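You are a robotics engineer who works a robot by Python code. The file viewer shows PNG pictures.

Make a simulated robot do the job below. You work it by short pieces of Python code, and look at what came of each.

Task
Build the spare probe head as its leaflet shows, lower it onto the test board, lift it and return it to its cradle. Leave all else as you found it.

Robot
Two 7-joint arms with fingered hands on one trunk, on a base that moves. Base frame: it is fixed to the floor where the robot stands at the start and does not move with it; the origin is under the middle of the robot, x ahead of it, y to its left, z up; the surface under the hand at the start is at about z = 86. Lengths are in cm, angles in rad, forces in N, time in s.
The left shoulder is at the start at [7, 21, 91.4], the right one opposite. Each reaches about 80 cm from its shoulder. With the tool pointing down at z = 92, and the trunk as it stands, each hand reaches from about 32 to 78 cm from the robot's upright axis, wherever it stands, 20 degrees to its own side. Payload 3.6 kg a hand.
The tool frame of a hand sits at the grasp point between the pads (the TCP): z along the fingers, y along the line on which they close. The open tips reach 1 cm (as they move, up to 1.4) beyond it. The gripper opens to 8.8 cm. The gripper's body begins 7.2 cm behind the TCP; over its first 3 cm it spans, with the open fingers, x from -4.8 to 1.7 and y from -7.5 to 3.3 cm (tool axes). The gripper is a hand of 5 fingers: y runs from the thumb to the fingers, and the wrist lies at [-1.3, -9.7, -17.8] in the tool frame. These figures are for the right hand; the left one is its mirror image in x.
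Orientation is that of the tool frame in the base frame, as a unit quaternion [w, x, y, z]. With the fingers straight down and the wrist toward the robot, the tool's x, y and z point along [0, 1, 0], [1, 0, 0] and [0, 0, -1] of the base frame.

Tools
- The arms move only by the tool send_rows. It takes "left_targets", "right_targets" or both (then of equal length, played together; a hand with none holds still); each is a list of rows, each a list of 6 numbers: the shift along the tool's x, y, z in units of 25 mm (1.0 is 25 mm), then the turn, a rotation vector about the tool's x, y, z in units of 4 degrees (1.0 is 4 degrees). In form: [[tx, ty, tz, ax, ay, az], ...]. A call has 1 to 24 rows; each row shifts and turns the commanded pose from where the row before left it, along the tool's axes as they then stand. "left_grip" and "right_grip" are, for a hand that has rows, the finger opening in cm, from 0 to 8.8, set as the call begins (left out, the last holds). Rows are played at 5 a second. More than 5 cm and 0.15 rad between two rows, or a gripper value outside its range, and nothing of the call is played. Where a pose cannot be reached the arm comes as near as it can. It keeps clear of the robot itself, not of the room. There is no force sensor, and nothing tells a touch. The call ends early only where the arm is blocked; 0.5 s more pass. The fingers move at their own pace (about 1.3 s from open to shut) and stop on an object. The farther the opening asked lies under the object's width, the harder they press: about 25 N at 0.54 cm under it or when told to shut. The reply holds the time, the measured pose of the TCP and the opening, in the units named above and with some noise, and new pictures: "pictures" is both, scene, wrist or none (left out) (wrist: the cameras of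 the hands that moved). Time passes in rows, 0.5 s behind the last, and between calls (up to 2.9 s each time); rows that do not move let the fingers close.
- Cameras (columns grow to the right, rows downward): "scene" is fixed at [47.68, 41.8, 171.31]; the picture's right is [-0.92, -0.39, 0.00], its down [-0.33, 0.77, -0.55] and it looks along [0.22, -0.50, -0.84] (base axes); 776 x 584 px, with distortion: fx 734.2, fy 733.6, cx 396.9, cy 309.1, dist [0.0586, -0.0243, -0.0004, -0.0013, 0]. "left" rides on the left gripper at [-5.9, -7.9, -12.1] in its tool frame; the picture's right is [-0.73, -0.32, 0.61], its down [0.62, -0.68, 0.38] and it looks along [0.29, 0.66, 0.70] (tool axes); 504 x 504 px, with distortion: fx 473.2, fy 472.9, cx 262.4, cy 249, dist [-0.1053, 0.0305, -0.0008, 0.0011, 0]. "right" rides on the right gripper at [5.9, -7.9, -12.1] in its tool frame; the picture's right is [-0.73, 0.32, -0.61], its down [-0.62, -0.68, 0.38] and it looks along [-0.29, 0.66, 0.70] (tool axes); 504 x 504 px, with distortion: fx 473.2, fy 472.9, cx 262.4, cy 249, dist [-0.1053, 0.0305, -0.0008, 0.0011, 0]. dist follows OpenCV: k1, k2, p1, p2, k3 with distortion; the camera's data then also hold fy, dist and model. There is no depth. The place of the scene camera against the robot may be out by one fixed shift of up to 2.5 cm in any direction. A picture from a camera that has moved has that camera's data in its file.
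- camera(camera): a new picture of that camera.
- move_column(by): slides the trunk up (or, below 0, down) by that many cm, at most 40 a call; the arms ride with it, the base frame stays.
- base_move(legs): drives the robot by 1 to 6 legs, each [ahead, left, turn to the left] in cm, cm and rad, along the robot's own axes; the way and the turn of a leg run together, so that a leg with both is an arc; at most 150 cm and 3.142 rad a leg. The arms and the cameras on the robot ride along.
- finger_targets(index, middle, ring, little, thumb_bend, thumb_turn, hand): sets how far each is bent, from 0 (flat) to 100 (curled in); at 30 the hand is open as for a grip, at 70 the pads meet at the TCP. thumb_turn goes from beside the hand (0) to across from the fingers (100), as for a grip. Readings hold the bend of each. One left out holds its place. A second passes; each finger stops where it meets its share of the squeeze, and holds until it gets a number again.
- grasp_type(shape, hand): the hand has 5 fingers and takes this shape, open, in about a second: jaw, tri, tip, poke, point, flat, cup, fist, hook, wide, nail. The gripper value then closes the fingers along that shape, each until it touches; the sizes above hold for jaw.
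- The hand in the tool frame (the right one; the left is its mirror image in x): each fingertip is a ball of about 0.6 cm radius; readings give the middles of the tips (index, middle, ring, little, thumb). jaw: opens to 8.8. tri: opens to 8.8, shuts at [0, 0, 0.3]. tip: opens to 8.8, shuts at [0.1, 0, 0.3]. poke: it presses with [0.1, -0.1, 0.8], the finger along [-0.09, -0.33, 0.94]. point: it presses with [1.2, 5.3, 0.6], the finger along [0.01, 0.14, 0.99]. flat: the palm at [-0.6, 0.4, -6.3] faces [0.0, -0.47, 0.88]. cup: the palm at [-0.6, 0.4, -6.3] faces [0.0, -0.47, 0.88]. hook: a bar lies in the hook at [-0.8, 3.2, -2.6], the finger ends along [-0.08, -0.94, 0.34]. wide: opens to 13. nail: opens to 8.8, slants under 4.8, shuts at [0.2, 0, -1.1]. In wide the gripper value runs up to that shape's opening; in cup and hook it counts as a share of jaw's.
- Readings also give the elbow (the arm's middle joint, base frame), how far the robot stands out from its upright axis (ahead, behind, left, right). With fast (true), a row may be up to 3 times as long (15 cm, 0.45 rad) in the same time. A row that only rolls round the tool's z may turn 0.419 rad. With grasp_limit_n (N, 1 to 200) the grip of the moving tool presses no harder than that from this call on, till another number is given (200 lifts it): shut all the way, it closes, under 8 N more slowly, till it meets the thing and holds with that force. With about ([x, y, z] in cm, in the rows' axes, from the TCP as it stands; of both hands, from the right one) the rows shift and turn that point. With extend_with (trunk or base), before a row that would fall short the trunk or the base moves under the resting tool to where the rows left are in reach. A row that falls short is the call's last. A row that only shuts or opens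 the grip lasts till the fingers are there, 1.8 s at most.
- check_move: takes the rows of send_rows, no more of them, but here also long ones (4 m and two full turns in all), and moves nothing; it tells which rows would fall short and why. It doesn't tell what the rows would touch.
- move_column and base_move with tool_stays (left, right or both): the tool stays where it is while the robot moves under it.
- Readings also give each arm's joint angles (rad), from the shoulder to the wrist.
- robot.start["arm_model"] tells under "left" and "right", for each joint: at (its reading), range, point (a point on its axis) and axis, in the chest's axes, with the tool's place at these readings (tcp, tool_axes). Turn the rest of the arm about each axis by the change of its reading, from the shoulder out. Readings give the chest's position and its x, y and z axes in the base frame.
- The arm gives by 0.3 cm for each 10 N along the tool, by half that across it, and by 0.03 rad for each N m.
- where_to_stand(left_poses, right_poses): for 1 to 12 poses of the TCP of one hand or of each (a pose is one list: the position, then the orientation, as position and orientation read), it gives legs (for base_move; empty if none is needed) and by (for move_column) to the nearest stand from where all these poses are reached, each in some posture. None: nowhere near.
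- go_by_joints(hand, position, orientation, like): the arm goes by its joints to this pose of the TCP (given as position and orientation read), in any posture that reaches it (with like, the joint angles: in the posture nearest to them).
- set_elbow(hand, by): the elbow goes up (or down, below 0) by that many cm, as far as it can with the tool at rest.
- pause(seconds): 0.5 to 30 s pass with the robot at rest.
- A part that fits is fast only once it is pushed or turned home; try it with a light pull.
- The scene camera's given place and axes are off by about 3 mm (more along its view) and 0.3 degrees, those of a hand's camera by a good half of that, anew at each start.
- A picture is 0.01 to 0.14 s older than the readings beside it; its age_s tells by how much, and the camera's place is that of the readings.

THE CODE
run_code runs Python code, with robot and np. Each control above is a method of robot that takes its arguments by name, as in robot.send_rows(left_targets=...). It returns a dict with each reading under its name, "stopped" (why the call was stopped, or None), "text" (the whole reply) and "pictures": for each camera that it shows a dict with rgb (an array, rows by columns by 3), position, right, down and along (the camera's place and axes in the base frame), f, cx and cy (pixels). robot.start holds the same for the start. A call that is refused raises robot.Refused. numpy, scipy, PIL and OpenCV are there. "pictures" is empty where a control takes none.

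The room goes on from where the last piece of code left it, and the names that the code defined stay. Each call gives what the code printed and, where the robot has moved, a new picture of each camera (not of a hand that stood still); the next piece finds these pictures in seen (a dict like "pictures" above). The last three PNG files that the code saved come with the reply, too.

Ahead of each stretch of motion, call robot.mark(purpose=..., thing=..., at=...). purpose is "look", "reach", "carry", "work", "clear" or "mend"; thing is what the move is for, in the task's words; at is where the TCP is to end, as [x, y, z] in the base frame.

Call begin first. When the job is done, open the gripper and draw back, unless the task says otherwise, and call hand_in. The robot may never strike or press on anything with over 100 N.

Request:
begin()

```text
The code runs in /workdir/runs/start0.
time: 0.0
left_position: [56.78, 2.7, 106.5]
left_orientation: [-0.001, 0.707, 0.708, 0.0]
left_gripper_width: 8.76
left_shape: jaw
left_bend: [30.0, 30.0, 30.0, 30.0, 30.0, 97.0]
left_fingertips: [[-0.51, 4.89, 0.18], [0.9, 5.06, 0.32], [2.28, 4.97, -0.06], [3.57, 4.8, -1.61], [-0.01, -5.0, 0.13]]
left_joint angles: [2.447, 0.171, -1.929, 1.068, 1.927, -1.41, 0.827]
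left_elbow: [27.42, 23.57, 114.31]
right_position: [38.78, -36.24, 108.79]
right_orientation: [-0.001, 0.708, 0.707, 0.0]
right_gripper_width: 8.77
right_shape: jaw
right_bend: [30.0, 30.0, 30.0, 30.0, 30.0, 97.0]
right_fingertips: [[0.58, 4.9, 0.25], [-0.9, 5.05, 0.3], [-2.21, 4.97, -0.05], [-3.62, 4.81, -1.56], [-0.02, -5.04, 0.09]]
right_joint angles: [0.25, 2.265, 0.368, 1.66, 2.196, -1.412, 0.307]
right_elbow: [4.57, -43.84, 112.12]
trunk travel left (down, up): [-45.0, 49.0]
robot x, y, heading: [0.05, 0.3, -0.001]
stands out: [63.2, 26.7, 31.1, 51.5]
chest position: [0.22, -0.14, 91.39]
chest axes: [[1.0, 0.0, -0.002], [0.0, 1.0, 0.0012], [0.002, -0.0012, 1.0]]
at 0 s; pictures: scene, right, left
```

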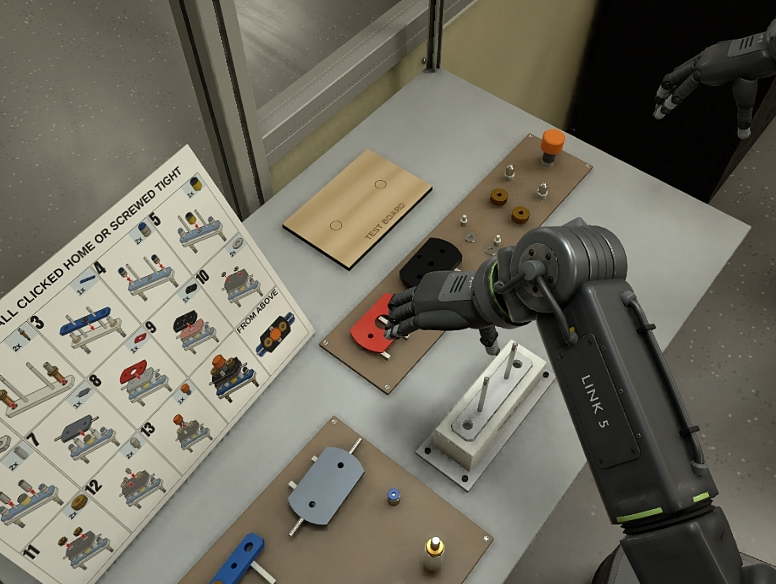

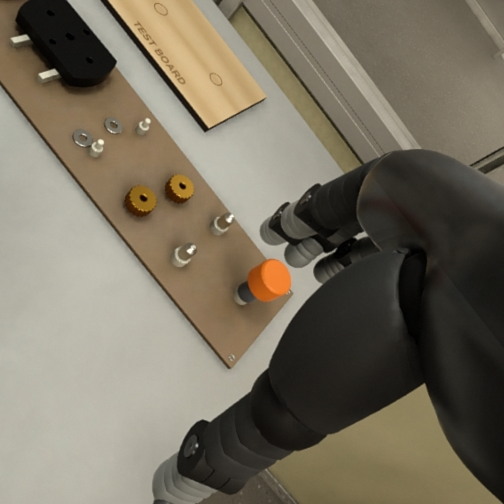

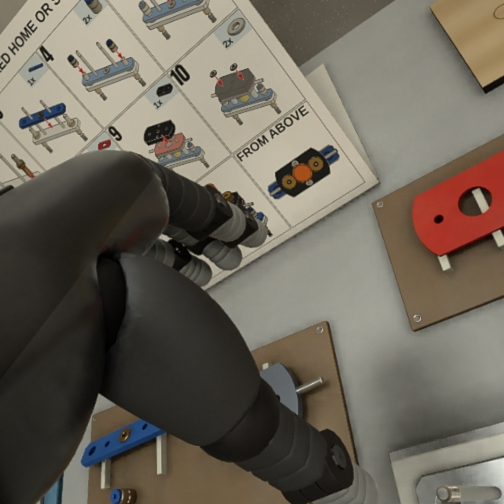

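```python
import cv2, json
from PIL import Image
print(robot.start.keys())
print(robot.start['arm_model'])
P=robot.start['pictures']
for k,v in P.items():
    print(k,{a:b for a,b in v.items() if a!='rgb'})
    Image.fromarray(v['rgb']).save(f'start_{k}.png')
def crop(im,box,s,name):
    i=Image.fromarray(im).crop(box); i=i.resize((int(i.width*s),int(i.height*s)),Image.LANCZOS); i.save(name)
crop(P['scene']['rgb'],(0,130,330,584),3.2,'a.png')
crop(P['scene']['rgb'],(270,110,620,420),4,'b.png')
crop(P['scene']['rgb'],(180,320,580,584),3.5,'c.png')
```

```text
dict_keys(['stopped', 'text', 'time', 'left_position', 'left_orientation', 'left_gripper_width', 'left_shape', 'left_bend', 'left_fingertips', 'left_joint angles', 'left_elbow', 'right_position', 'right_orientation', 'right_gripper_width', 'right_shape', 'right_bend', 'right_fingertips', 'right_joint angles', 'right_elbow', 'trunk travel left (down, up)', 'robot x, y, heading', 'stands out', 'chest position', 'chest axes', 'pictures', 'arm_model'])
{'left': {'at': [2.44678, 0.17034, -1.92946, 1.06762, 1.92632, -1.41023, 0.82764], 'range': [[-1.15192, 2.96706], [-0.40143, 2.56563], [-2.56563, 2.56563], [0.03491, 2.51327], [-2.86234, 2.86234], [-1.41372, 1.41372], [-3.00197, 3.00197]], 'point': [[6.81, 14.34, 0.01], [6.81, 21.14, 0.0], [12.61, 22.71, 6.98], [27.21, 23.68, 22.97], [34.15, 18.64, 27.62], [46.61, 4.26, 33.11], [49.93, 4.25, 28.73]], 'axis': [[0.0, -1.0, 0.0012], [-0.7694, 0.0008, 0.6387], [-0.6295, -0.1705, -0.7581], [0.6825, 0.3452, -0.6443], [-0.629, 0.7263, -0.2771], [-0.5866, -0.6774, -0.4439], [-0.6042, 0.0009, 0.7969]], 'slides': [False, False, False, False, False, False, False], 'tcp': [56.35, 2.98, 15.36], 'tool_axes': [[-0.0002, 1.0, -0.0013], [1.0, 0.0002, 0.0029], [0.0029, -0.0013, -1.0]]}, 'right':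 {'at': [0.24923, 2.26596, 0.36809, 1.66033, 2.19632, -1.41162, 0.3077], 'range': [[-1.15192, 2.96706], [-0.40143, 2.56563], [-2.56563, 2.56563], [0.03491, 2.51327], [-2.86234, 2.86234], [-1.41372, 1.41372], [-3.00197, 3.00197]], 'point': [[6.81, -14.13, 0.05], [6.81, -20.92, 0.05], [5.35, -27.98, 5.77], [4.36, -43.78, 20.57], [12.0, -43.16, 26.62], [28.75, -37.24, 35.36], [32.07, -37.26, 30.98]], 'axis': [[0.0, -1.0, 0.0012], [-0.9686, -0.0003, -0.2487], [-0.1593, -0.7672, 0.6214], [-0.5267, 0.5984, 0.6038], [0.8459, 0.2988, 0.4418], [0.2403, -0.953, 0.1844], [0.6041, -0.0019, -0.7969]], 'slides': [False, False, False, False, False, False, False], 'tcp': [38.49, -36.02, 17.61], 'tool_axes': [[0.0012, 1.0, -0.0015], [1.0, -0.0011, 0.0029], [0.0029, -0.0015, -1.0]]}}
scene {'position': array([ 47.68,  41.8 , 171.31]), 'right': array([-0.919 , -0.3943,  0.    ]), 'down': array([-0.33  ,  0.7693, -0.5471]), 'along': array([ 0.2157, -0.5028, -0.8371]), 'f': 734.2, 'cx': 396.9, 'cy': 309.1, 'fy': 733.6, 'dist': array([ 0.0586, -0.0243, -0.0004, -0.0013,  0.    ]), 'model': 'radial', 'age_s': 0.041}
right {'position': array([ 30.98, -30.3 , 120.89]), 'right': array([ 0.3228, -0.7275,  0.6054]), 'down': array([-0.6823, -0.6222, -0.3837]), 'along': array([ 0.6558, -0.2892, -0.6973]), 'f': 473.2, 'cx': 262.4, 'cy': 249.0, 'fy': 472.9, 'dist': array([-0.1053,  0.0305, -0.0008,  0.0011,  0.    ]), 'model': 'radial', 'age_s': 0.037}
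left {'position': array([ 48.94,  -3.17, 118.59]), 'right': array([-0.3237, -0.7253, -0.6075]), 'down': array([-0.6807,  0.6245, -0.3829]), 'along': array([ 0.6571,  0.2896, -0.6959]), 'f': 473.2, 'cx': 262.4, 'cy': 249.0, 'fy': 472.9, 'dist': array([-0.1053,  0.0305, -0.0008,  0.0011,  0.    ]), 'model': 'radial', 'age_s': 0.041}
at 0 s; pictures: a.png, b.png, c.png
```

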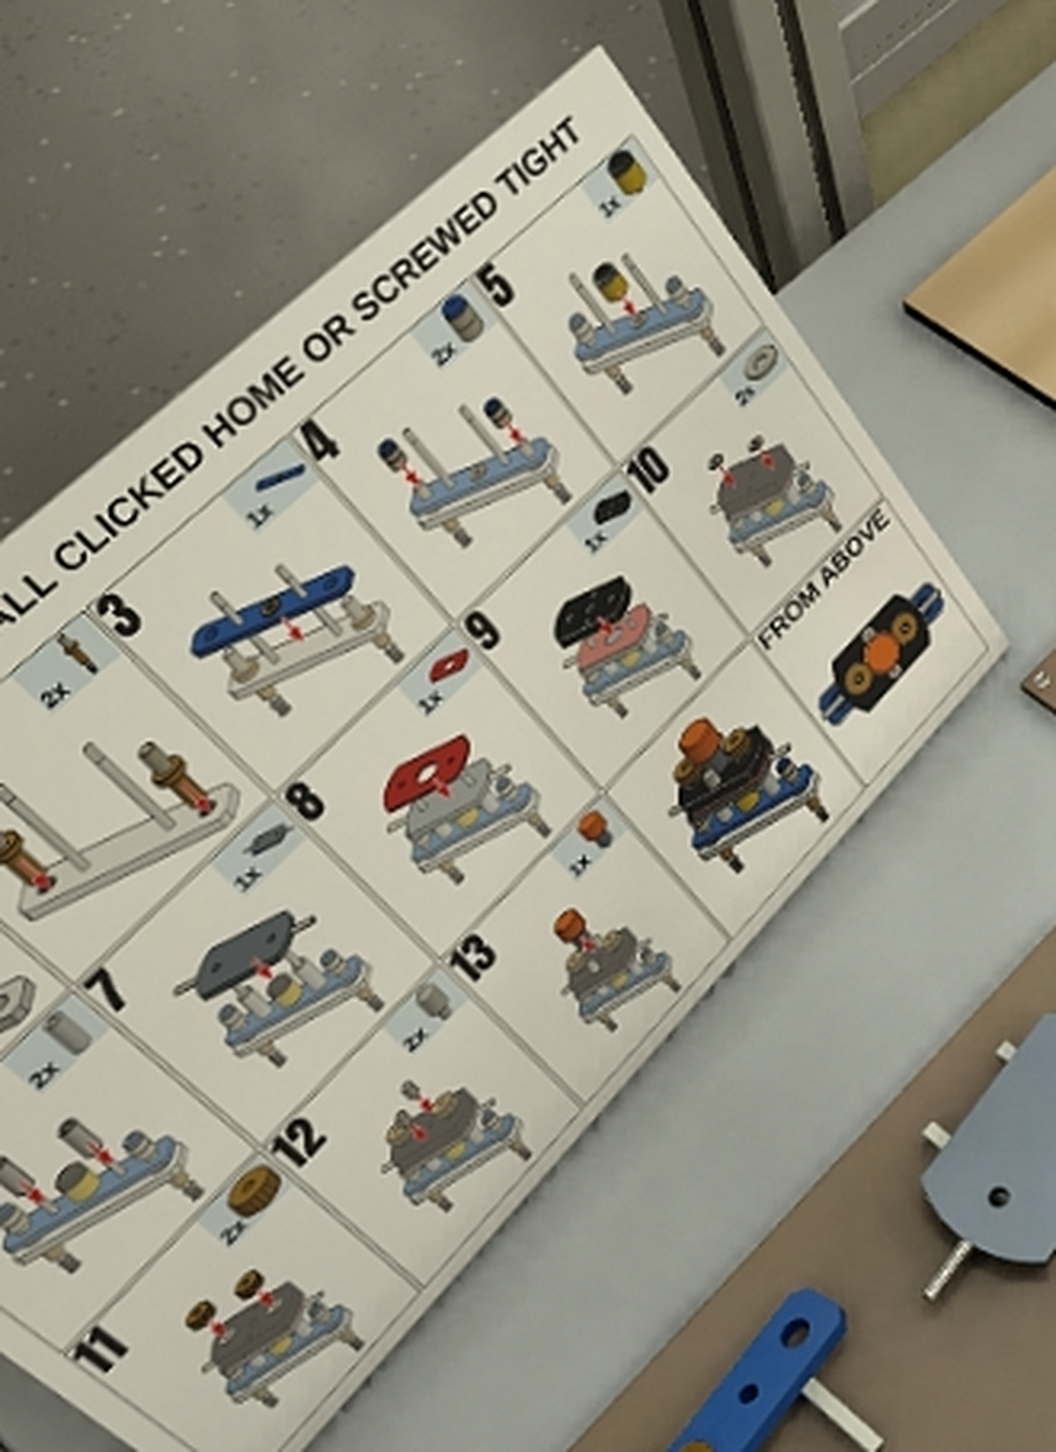

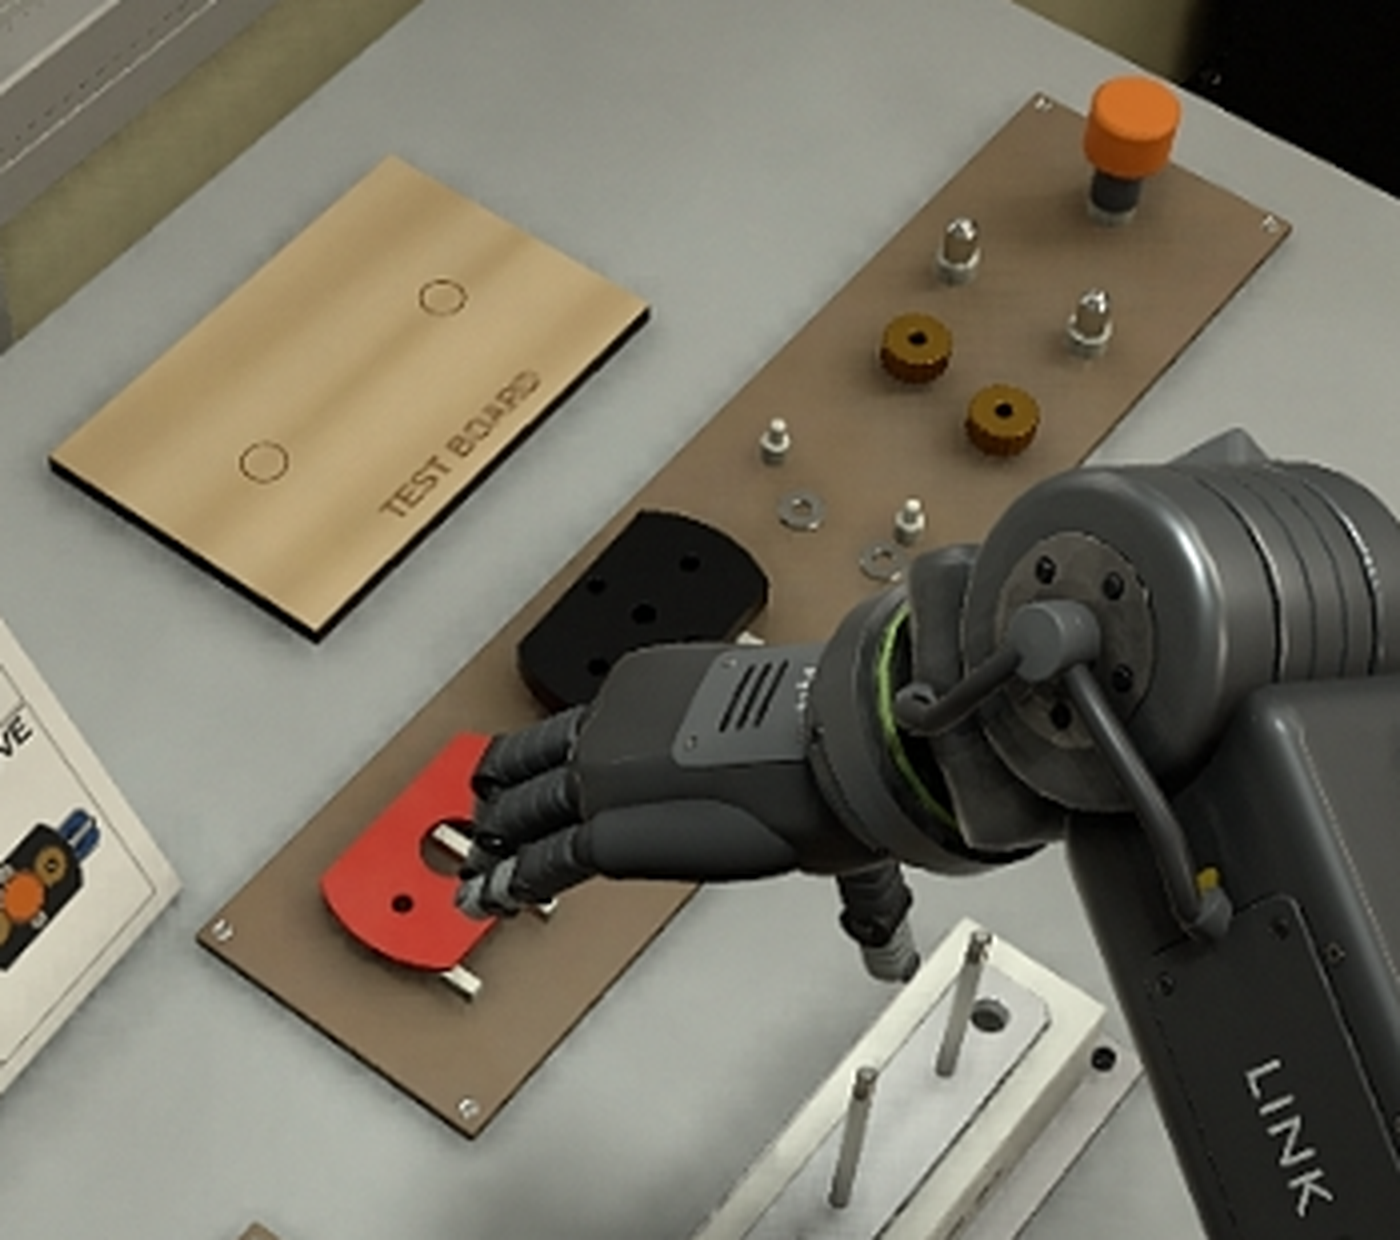

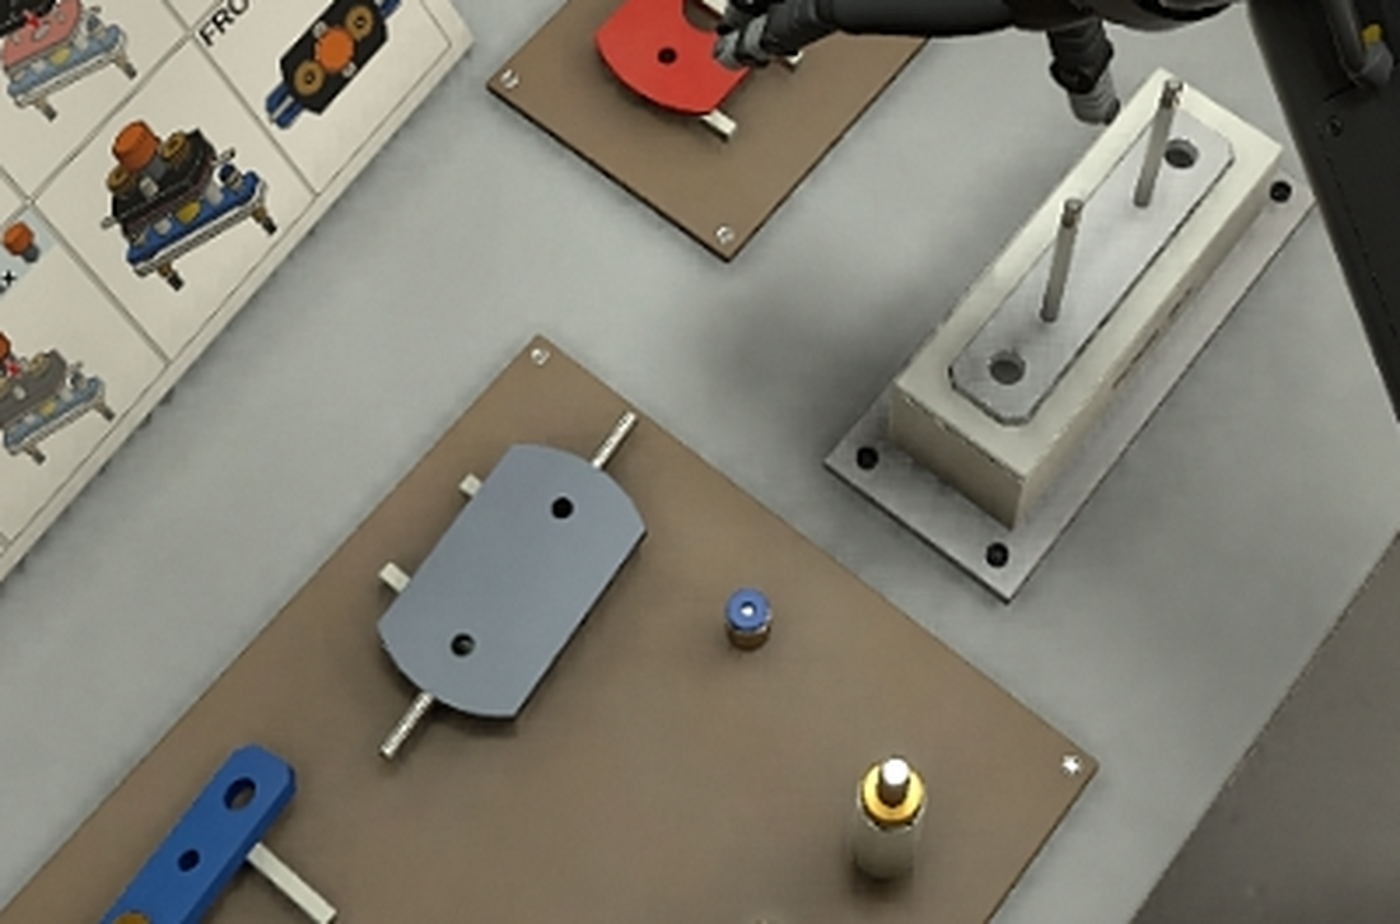

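```python
import time, datetime
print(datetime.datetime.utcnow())
from scipy.spatial.transform import Rotation as Rot
def shot(cam,n=4):
    ims=[]
    for i in range(n):
        r=robot.camera(camera=cam); p=r['pictures'][cam]; ims.append(p['rgb'].astype(float))
    p=dict(p); p['rgb']=np.clip(np.mean(ims,0),0,255).astype(np.uint8); p['r']={k:v for k,v in r.items() if k not in('pictures','text')}
    return p
t=time.time()
S0=shot('scene',6); L0=shot('left',4); R0=shot('right',4)
print(time.time()-t, S0['r']['time'], R0['r']['time'])
def K(p): return np.array([[p['f'],0,p['cx']],[0,p['fy'],p['cy']],[0,0,1.]])
def RM(p): return np.array([p['right'],p['down'],p['along']])
def ray(p,uv):
    u=cv2.undistortPointsIter(np.array(uv,float).reshape(-1,1,2),K(p),np.array(p['dist']),None,None,(cv2.TERM_CRITERIA_COUNT|cv2.TERM_CRITERIA_EPS,50,1e-9)).reshape(-1,2)
    d=np.c_[u,np.ones(len(u))]@RM(p); d/=np.linalg.norm(d,axis=1)[:,None]
    return d[0] if np.ndim(uv)==1 else d
def onz(p,uv,z):
    d=ray(p,uv); o=np.array(p['position'])
    if d.ndim==1: return o+d*(z-o[2])/d[2]
    return o+d*((z-o[2])/d[:,2])[:,None]
def proj(p,X):
    X=np.array(X,float); Y=(X.reshape(-1,3)-p['position'])@RM(p).T
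    x=Y[:,0]/Y[:,2]; y=Y[:,1]/Y[:,2]; k1,k2,p1,p2,k3=p['dist']; r2=x*x+y*y
    f=1+k1*r2+k2*r2*r2+k3*r2**3
    xd=x*f+2*p1*x*y+p2*(r2+2*x*x); yd=y*f+p1*(r2+2*y*y)+2*p2*x*y
    uv=np.c_[p['f']*xd+p['cx'],p['fy']*yd+p['cy']]
    return uv[0] if X.ndim==1 else uv
def tri(*obs):
    A=np.zeros((3,3));b=np.zeros(3)
    for p,uv in obs:
        d=ray(p,uv);M=np.eye(3)-np.outer(d,d);A+=M;b+=M@p['position']
    X=np.linalg.solve(A,b)
    return X,[np.round(proj(p,X)-uv,1) for p,uv in obs]
def ortho(p,z,xr,yr,s,name=None,grid=1):
    xs=np.arange(xr[1],xr[0],-1/s); ys=np.arange(yr[1],yr[0],-1/s)
    XX,YY=np.meshgrid(xs,ys,indexing='ij')
    uv=proj(p,np.c_[XX.ravel(),YY.ravel(),np.full(XX.size,z)]).astype(np.float32)
    im=cv2.remap(p['rgb'],uv[:,0].reshape(XX.shape),uv[:,1].reshape(XX.shape),cv2.INTER_CUBIC)
    if grid:
        for x in np.arange(np.ceil(xr[0]/grid)*grid,xr[1],grid):
            r=int(round((xr[1]-x)*s)); cv2.line(im,(0,r),(10,r),(255,0,0),1); cv2.putText(im,f'{x:g}',(12,r+4),0,0.4,(255,255,0),1)
        for y in np.arange(np.ceil(yr[0]/grid)*grid,yr[1],grid):
            c=int(round((yr[1]-y)*s)); cv2.line(im,(c,0),(c,10),(255,0,0),1); cv2.putText(im,f'{y:g}',(c-8,22),0,0.4,(255,255,0),1)
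    if name: Image.fromarray(im).save(name)
    return im
ortho(S0,86.3,(25,95),(-45,45),16,'a.png',5)
# leaflet
src=np.float32([[187,144],[314,333],[90,584],[0,545]])
im=S0['rgb']
# direction-based rectification using grid corners
src=np.float32([[197,173],[308,334],[21,553],[27,320]])
crop(S0['rgb'],(0,130,330,584),3.2,'b.png')
crop(L0['rgb'],(0,0,400,300),3.6,'c.png')
```

```text
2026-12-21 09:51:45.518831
Traceback (most recent call last):
  File "code2", line 13, in <module>
    print(time.time()-t, S0['r']['time'], R0['r']['time'])
                         ~~~~~~~^^^^^^^^
KeyError: 'time'
at 0 s; pictures: none, as the robot has not moved
```

```python
print(time.time()-t,S0['r'])
def K(p): return np.array([[p['f'],0,p['cx']],[0,p['fy'],p['cy']],[0,0,1.]])
def RM(p): return np.array([p['right'],p['down'],p['along']])
def ray(p,uv):
    u=cv2.undistortPoints(np.array(uv,float).reshape(-1,1,2),K(p),np.array(p['dist'])).reshape(-1,2)
    d=np.c_[u,np.ones(len(u))]@RM(p); d/=np.linalg.norm(d,axis=1)[:,None]
    return d[0] if np.ndim(uv)==1 else d
def onz(p,uv,z):
    d=ray(p,uv); o=np.array(p['position'])
    if d.ndim==1: return o+d*(z-o[2])/d[2]
    return o+d*((z-o[2])/d[:,2])[:,None]
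def proj(p,X):
    X=np.array(X,float); Y=(X.reshape(-1,3)-p['position'])@RM(p).T
    x=Y[:,0]/Y[:,2]; y=Y[:,1]/Y[:,2]; k1,k2,p1,p2,k3=p['dist']; r2=x*x+y*y
    f=1+k1*r2+k2*r2*r2+k3*r2**3
    xd=x*f+2*p1*x*y+p2*(r2+2*x*x); yd=y*f+p1*(r2+2*y*y)+2*p2*x*y
    uv=np.c_[p['f']*xd+p['cx'],p['fy']*yd+p['cy']]
    return uv[0] if X.ndim==1 else uv
def tri(*obs):
    A=np.zeros((3,3));b=np.zeros(3)
    for p,uv in obs:
        d=ray(p,uv);M=np.eye(3)-np.outer(d,d);A+=M;b+=M@p['position']
    X=np.linalg.solve(A,b)
    return X,[np.round(proj(p,X)-uv,1) for p,uv in obs]
def ortho(p,z,xr,yr,s,name=None,grid=1):
    xs=np.arange(xr[1],xr[0],-1/s); ys=np.arange(yr[1],yr[0],-1/s)
    XX,YY=np.meshgrid(xs,ys,indexing='ij')
    uv=proj(p,np.c_[XX.ravel(),YY.ravel(),np.full(XX.size,z)]).astype(np.float32)
    im=cv2.remap(p['rgb'],uv[:,0].reshape(XX.shape),uv[:,1].reshape(XX.shape),cv2.INTER_CUBIC)
    if grid:
        for x in np.arange(np.ceil(xr[0]/grid)*grid,xr[1],grid):
            r=int(round((xr[1]-x)*s)); cv2.line(im,(0,r),(10,r),(255,0,0),1); cv2.putText(im,f'{x:g}',(12,r+4),0,0.4,(255,255,0),1)
        for y in np.arange(np.ceil(yr[0]/grid)*grid,yr[1],grid):
            c=int(round((yr[1]-y)*s)); cv2.line(im,(c,0),(c,10),(255,0,0),1); cv2.putText(im,f'{y:g}',(c-8,22),0,0.4,(255,255,0),1)
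    if name: Image.fromarray(im).save(name)
    return im
ortho(S0,86.3,(25,95),(-45,45),16,'a.png',5)
crop(R0['rgb'],(0,0,330,380),4,'b.png')
crop(L0['rgb'],(0,0,400,300),3.6,'c.png')
```

```text
29.088138818740845 {'stopped': None, 'taken': ''}
at 0 s; pictures: a.png, b.png, c.png
```

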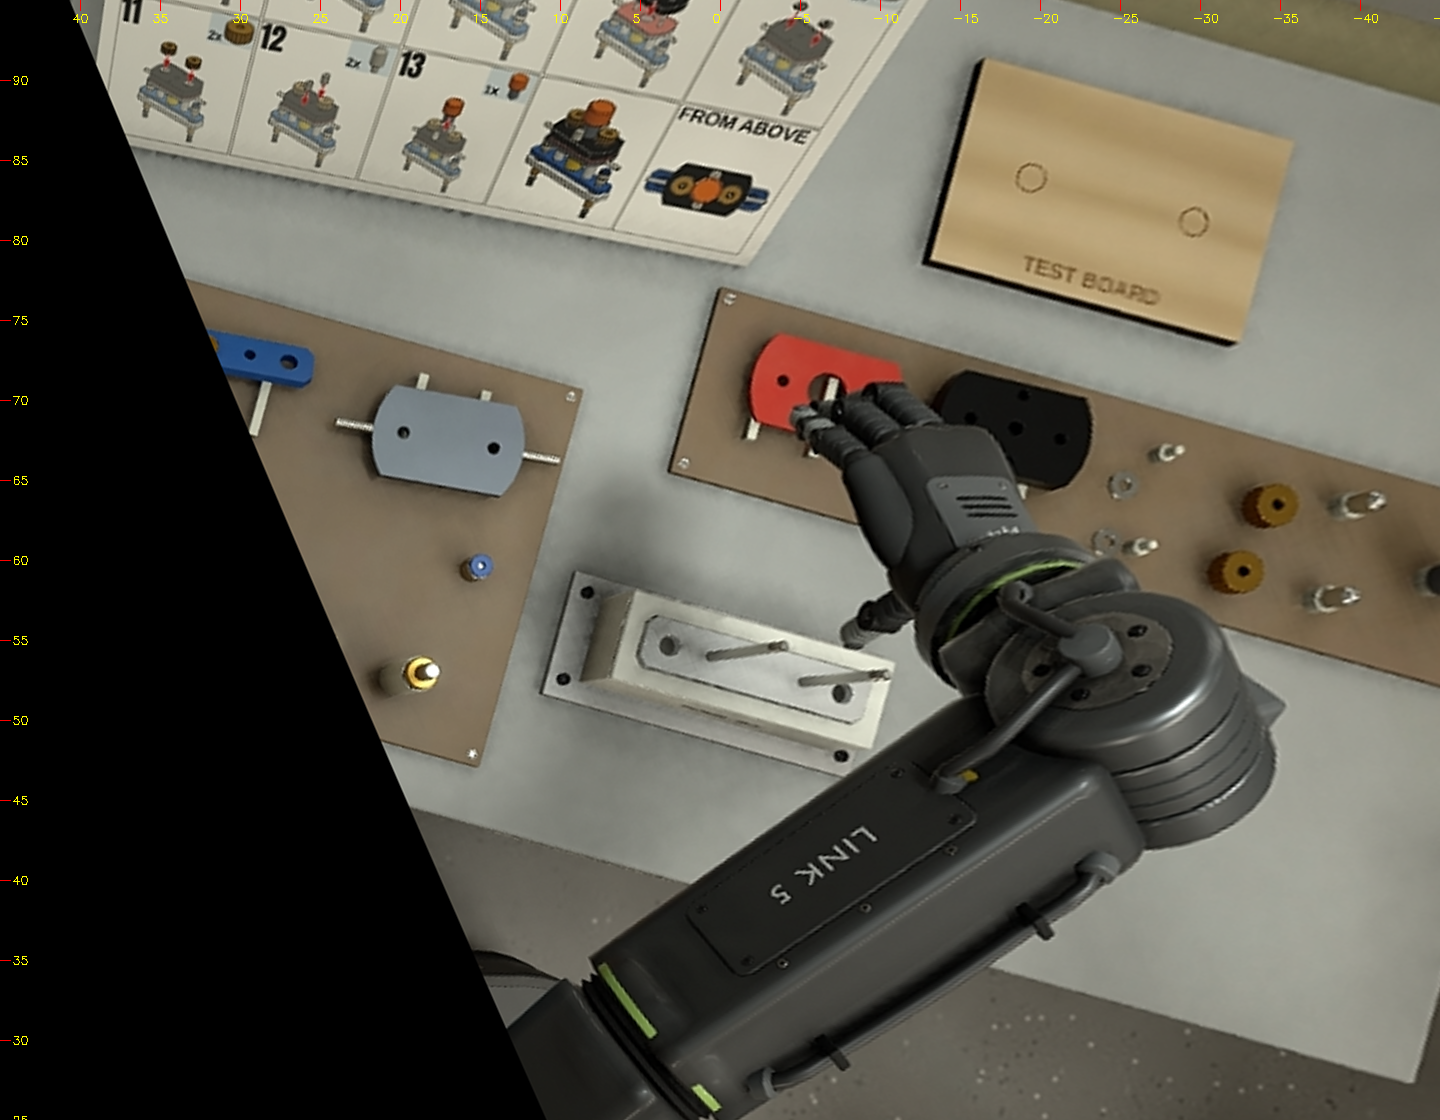

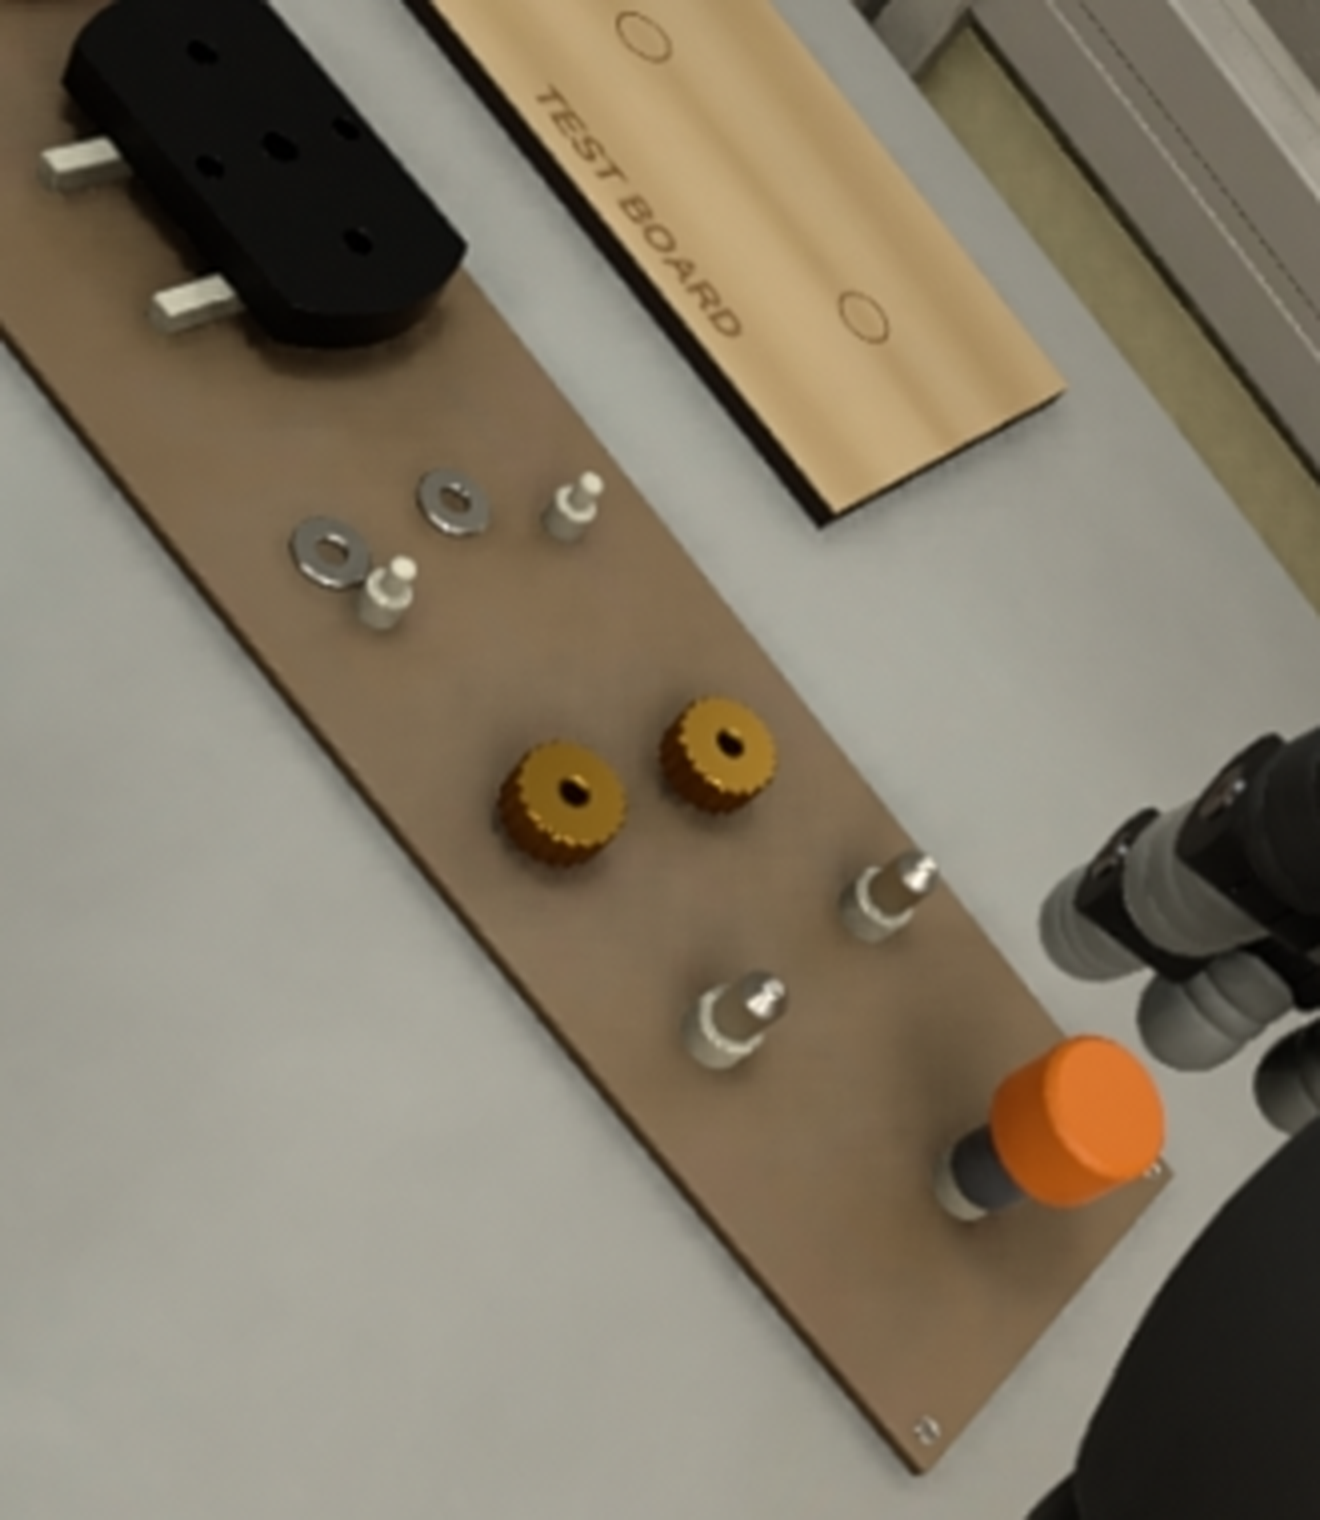

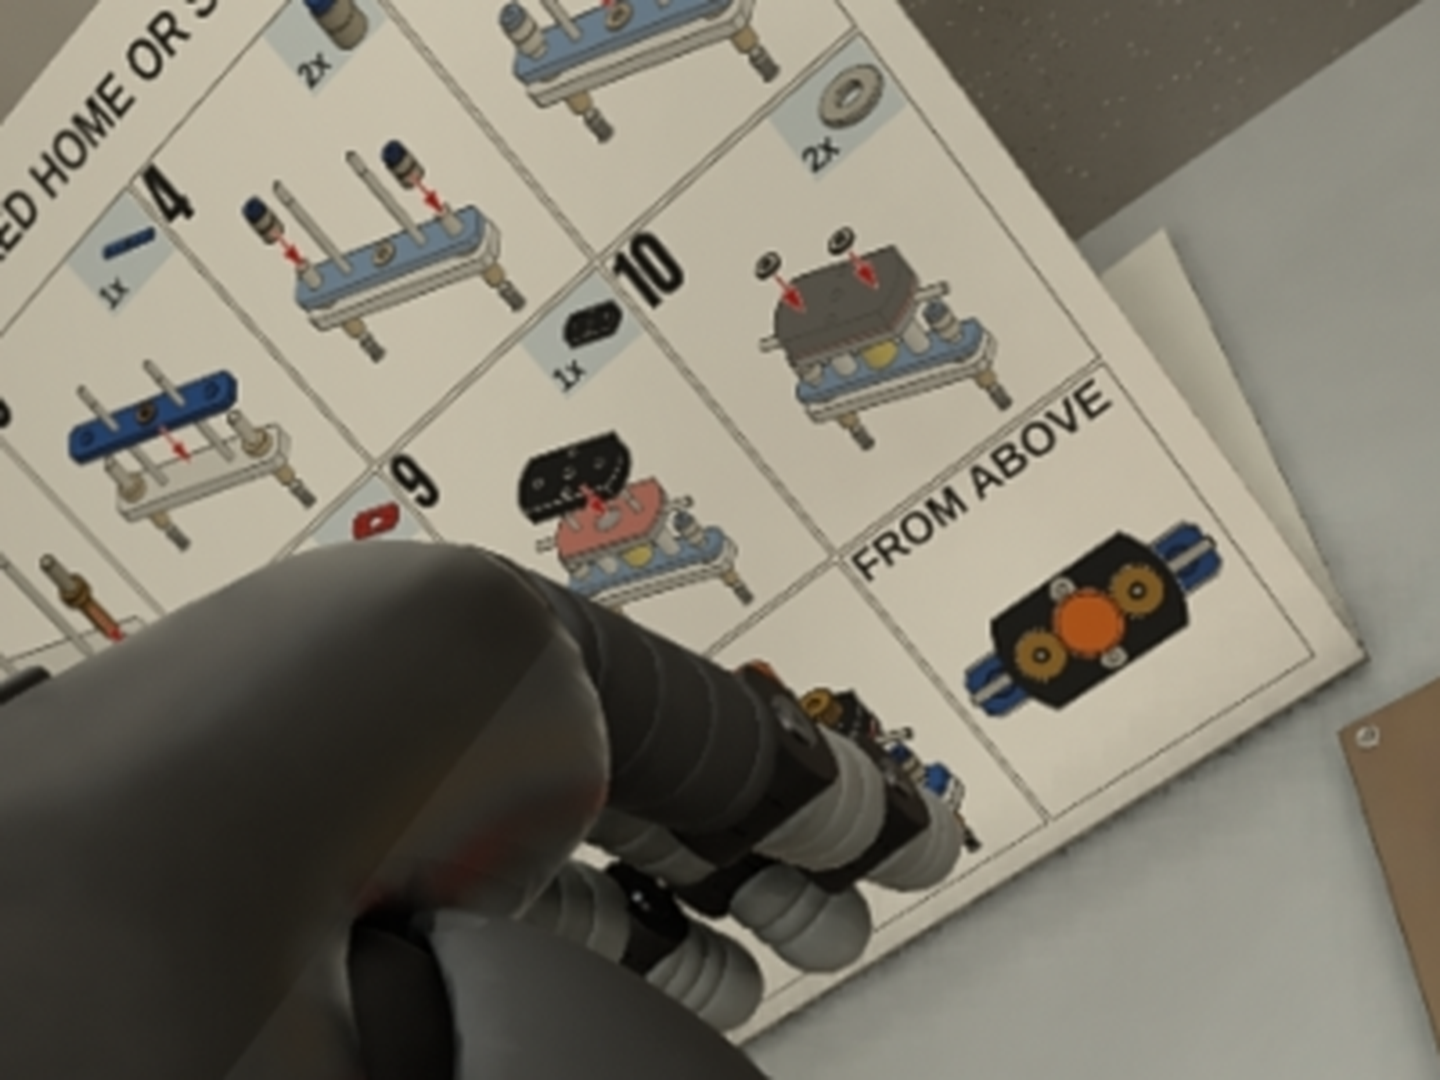

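```python
def zoom(p,box,s,step=10,pts=None):
    im=p['rgb'] if isinstance(p,dict) else p
    x0,y0,x1,y1=box
    M=np.array([[s,0,-s*x0],[0,s,-s*y0]],float)
    o=cv2.warpAffine(im,M,(int((x1-x0)*s),int((y1-y0)*s)),flags=cv2.INTER_CUBIC)
    if step:
        for x in range(int(np.ceil(x0/step)*step),int(x1),step):
            c=int((x-x0)*s); cv2.line(o,(c,0),(c,6),(255,0,0),1); cv2.putText(o,str(x),(c-12,18),0,0.38,(255,255,0),1)
        for y in range(int(np.ceil(y0/step)*step),int(y1),step):
            r=int((y-y0)*s); cv2.line(o,(0,r),(6,r),(255,0,0),1); cv2.putText(o,str(y),(8,r+4),0,0.38,(255,255,0),1)
    if pts is not None:
        for u,v in np.reshape(pts,(-1,2)):
            cv2.circle(o,(int(round((u-x0)*s*16)),int(round((v-y0)*s*16))),20,(0,255,0),-1,cv2.LINE_AA,4)
    return o
def save(ims,name,cols=None):
    if not isinstance(ims,list): ims=[ims]
    cols=cols or len(ims); h=max(i.shape[0] for i in ims); w=max(i.shape[1] for i in ims)
    rows=(len(ims)+cols-1)//cols; o=np.zeros((rows*h,cols*w,3),np.uint8)
    for k,i in enumerate(ims): o[k//cols*h:k//cols*h+i.shape[0],k%cols*w:k%cols*w+i.shape[1]]=i
    Image.fromarray(o).save(name)
def around(p,uv,r=15,s=10,pts=None,step=5): 
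    u,v=int(round(uv[0])),int(round(uv[1])); return zoom(p,(u-r,v-r,u+r,v+r),s,step,pts)
lm=[((326,343),L0,(380,204)),((387,387),L0,(417,318)),((334,422),L0,(321,329)),((587,166),R0,(231,357)),((335,225),R0,(160,9)),((380,184),R0,(215,79)),((499,195),R0,(182,185)),((521,212),R0,(143,198))]
ims=[]
for a,p,b in lm: ims+= [around(S0,a,12,14),around(p,b,12,14)]
save(ims,'a.png',4)
# leaflet plane rectification
src=np.float32([[198,173],[308,333],[131,531],[27,320]])
und=cv2.undistort(S0['rgb'],K(S0),S0['dist'])
su=cv2.undistortPoints(src.reshape(-1,1,2),K(S0),S0['dist'],P=K(S0)).reshape(-1,2)
pts=np.float32([[198,173],[308.5,333],[181,475],[27.5,320]])
pu=cv2.undistortPoints(pts.reshape(-1,1,2),K(S0),S0['dist'],P=K(S0)).reshape(-1,2)
H=cv2.getPerspectiveTransform(pu,np.float32([[1780,120],[1780,1110],[730,1110],[730,120]]))
save(cv2.warpPerspective(und,H,(1850,1180),flags=cv2.INTER_CUBIC),'b.png')
crop(L0['rgb'],(0,300,504,504),3,'c.png')
```

```text
at 0 s; pictures: a.png, b.png, c.png
```

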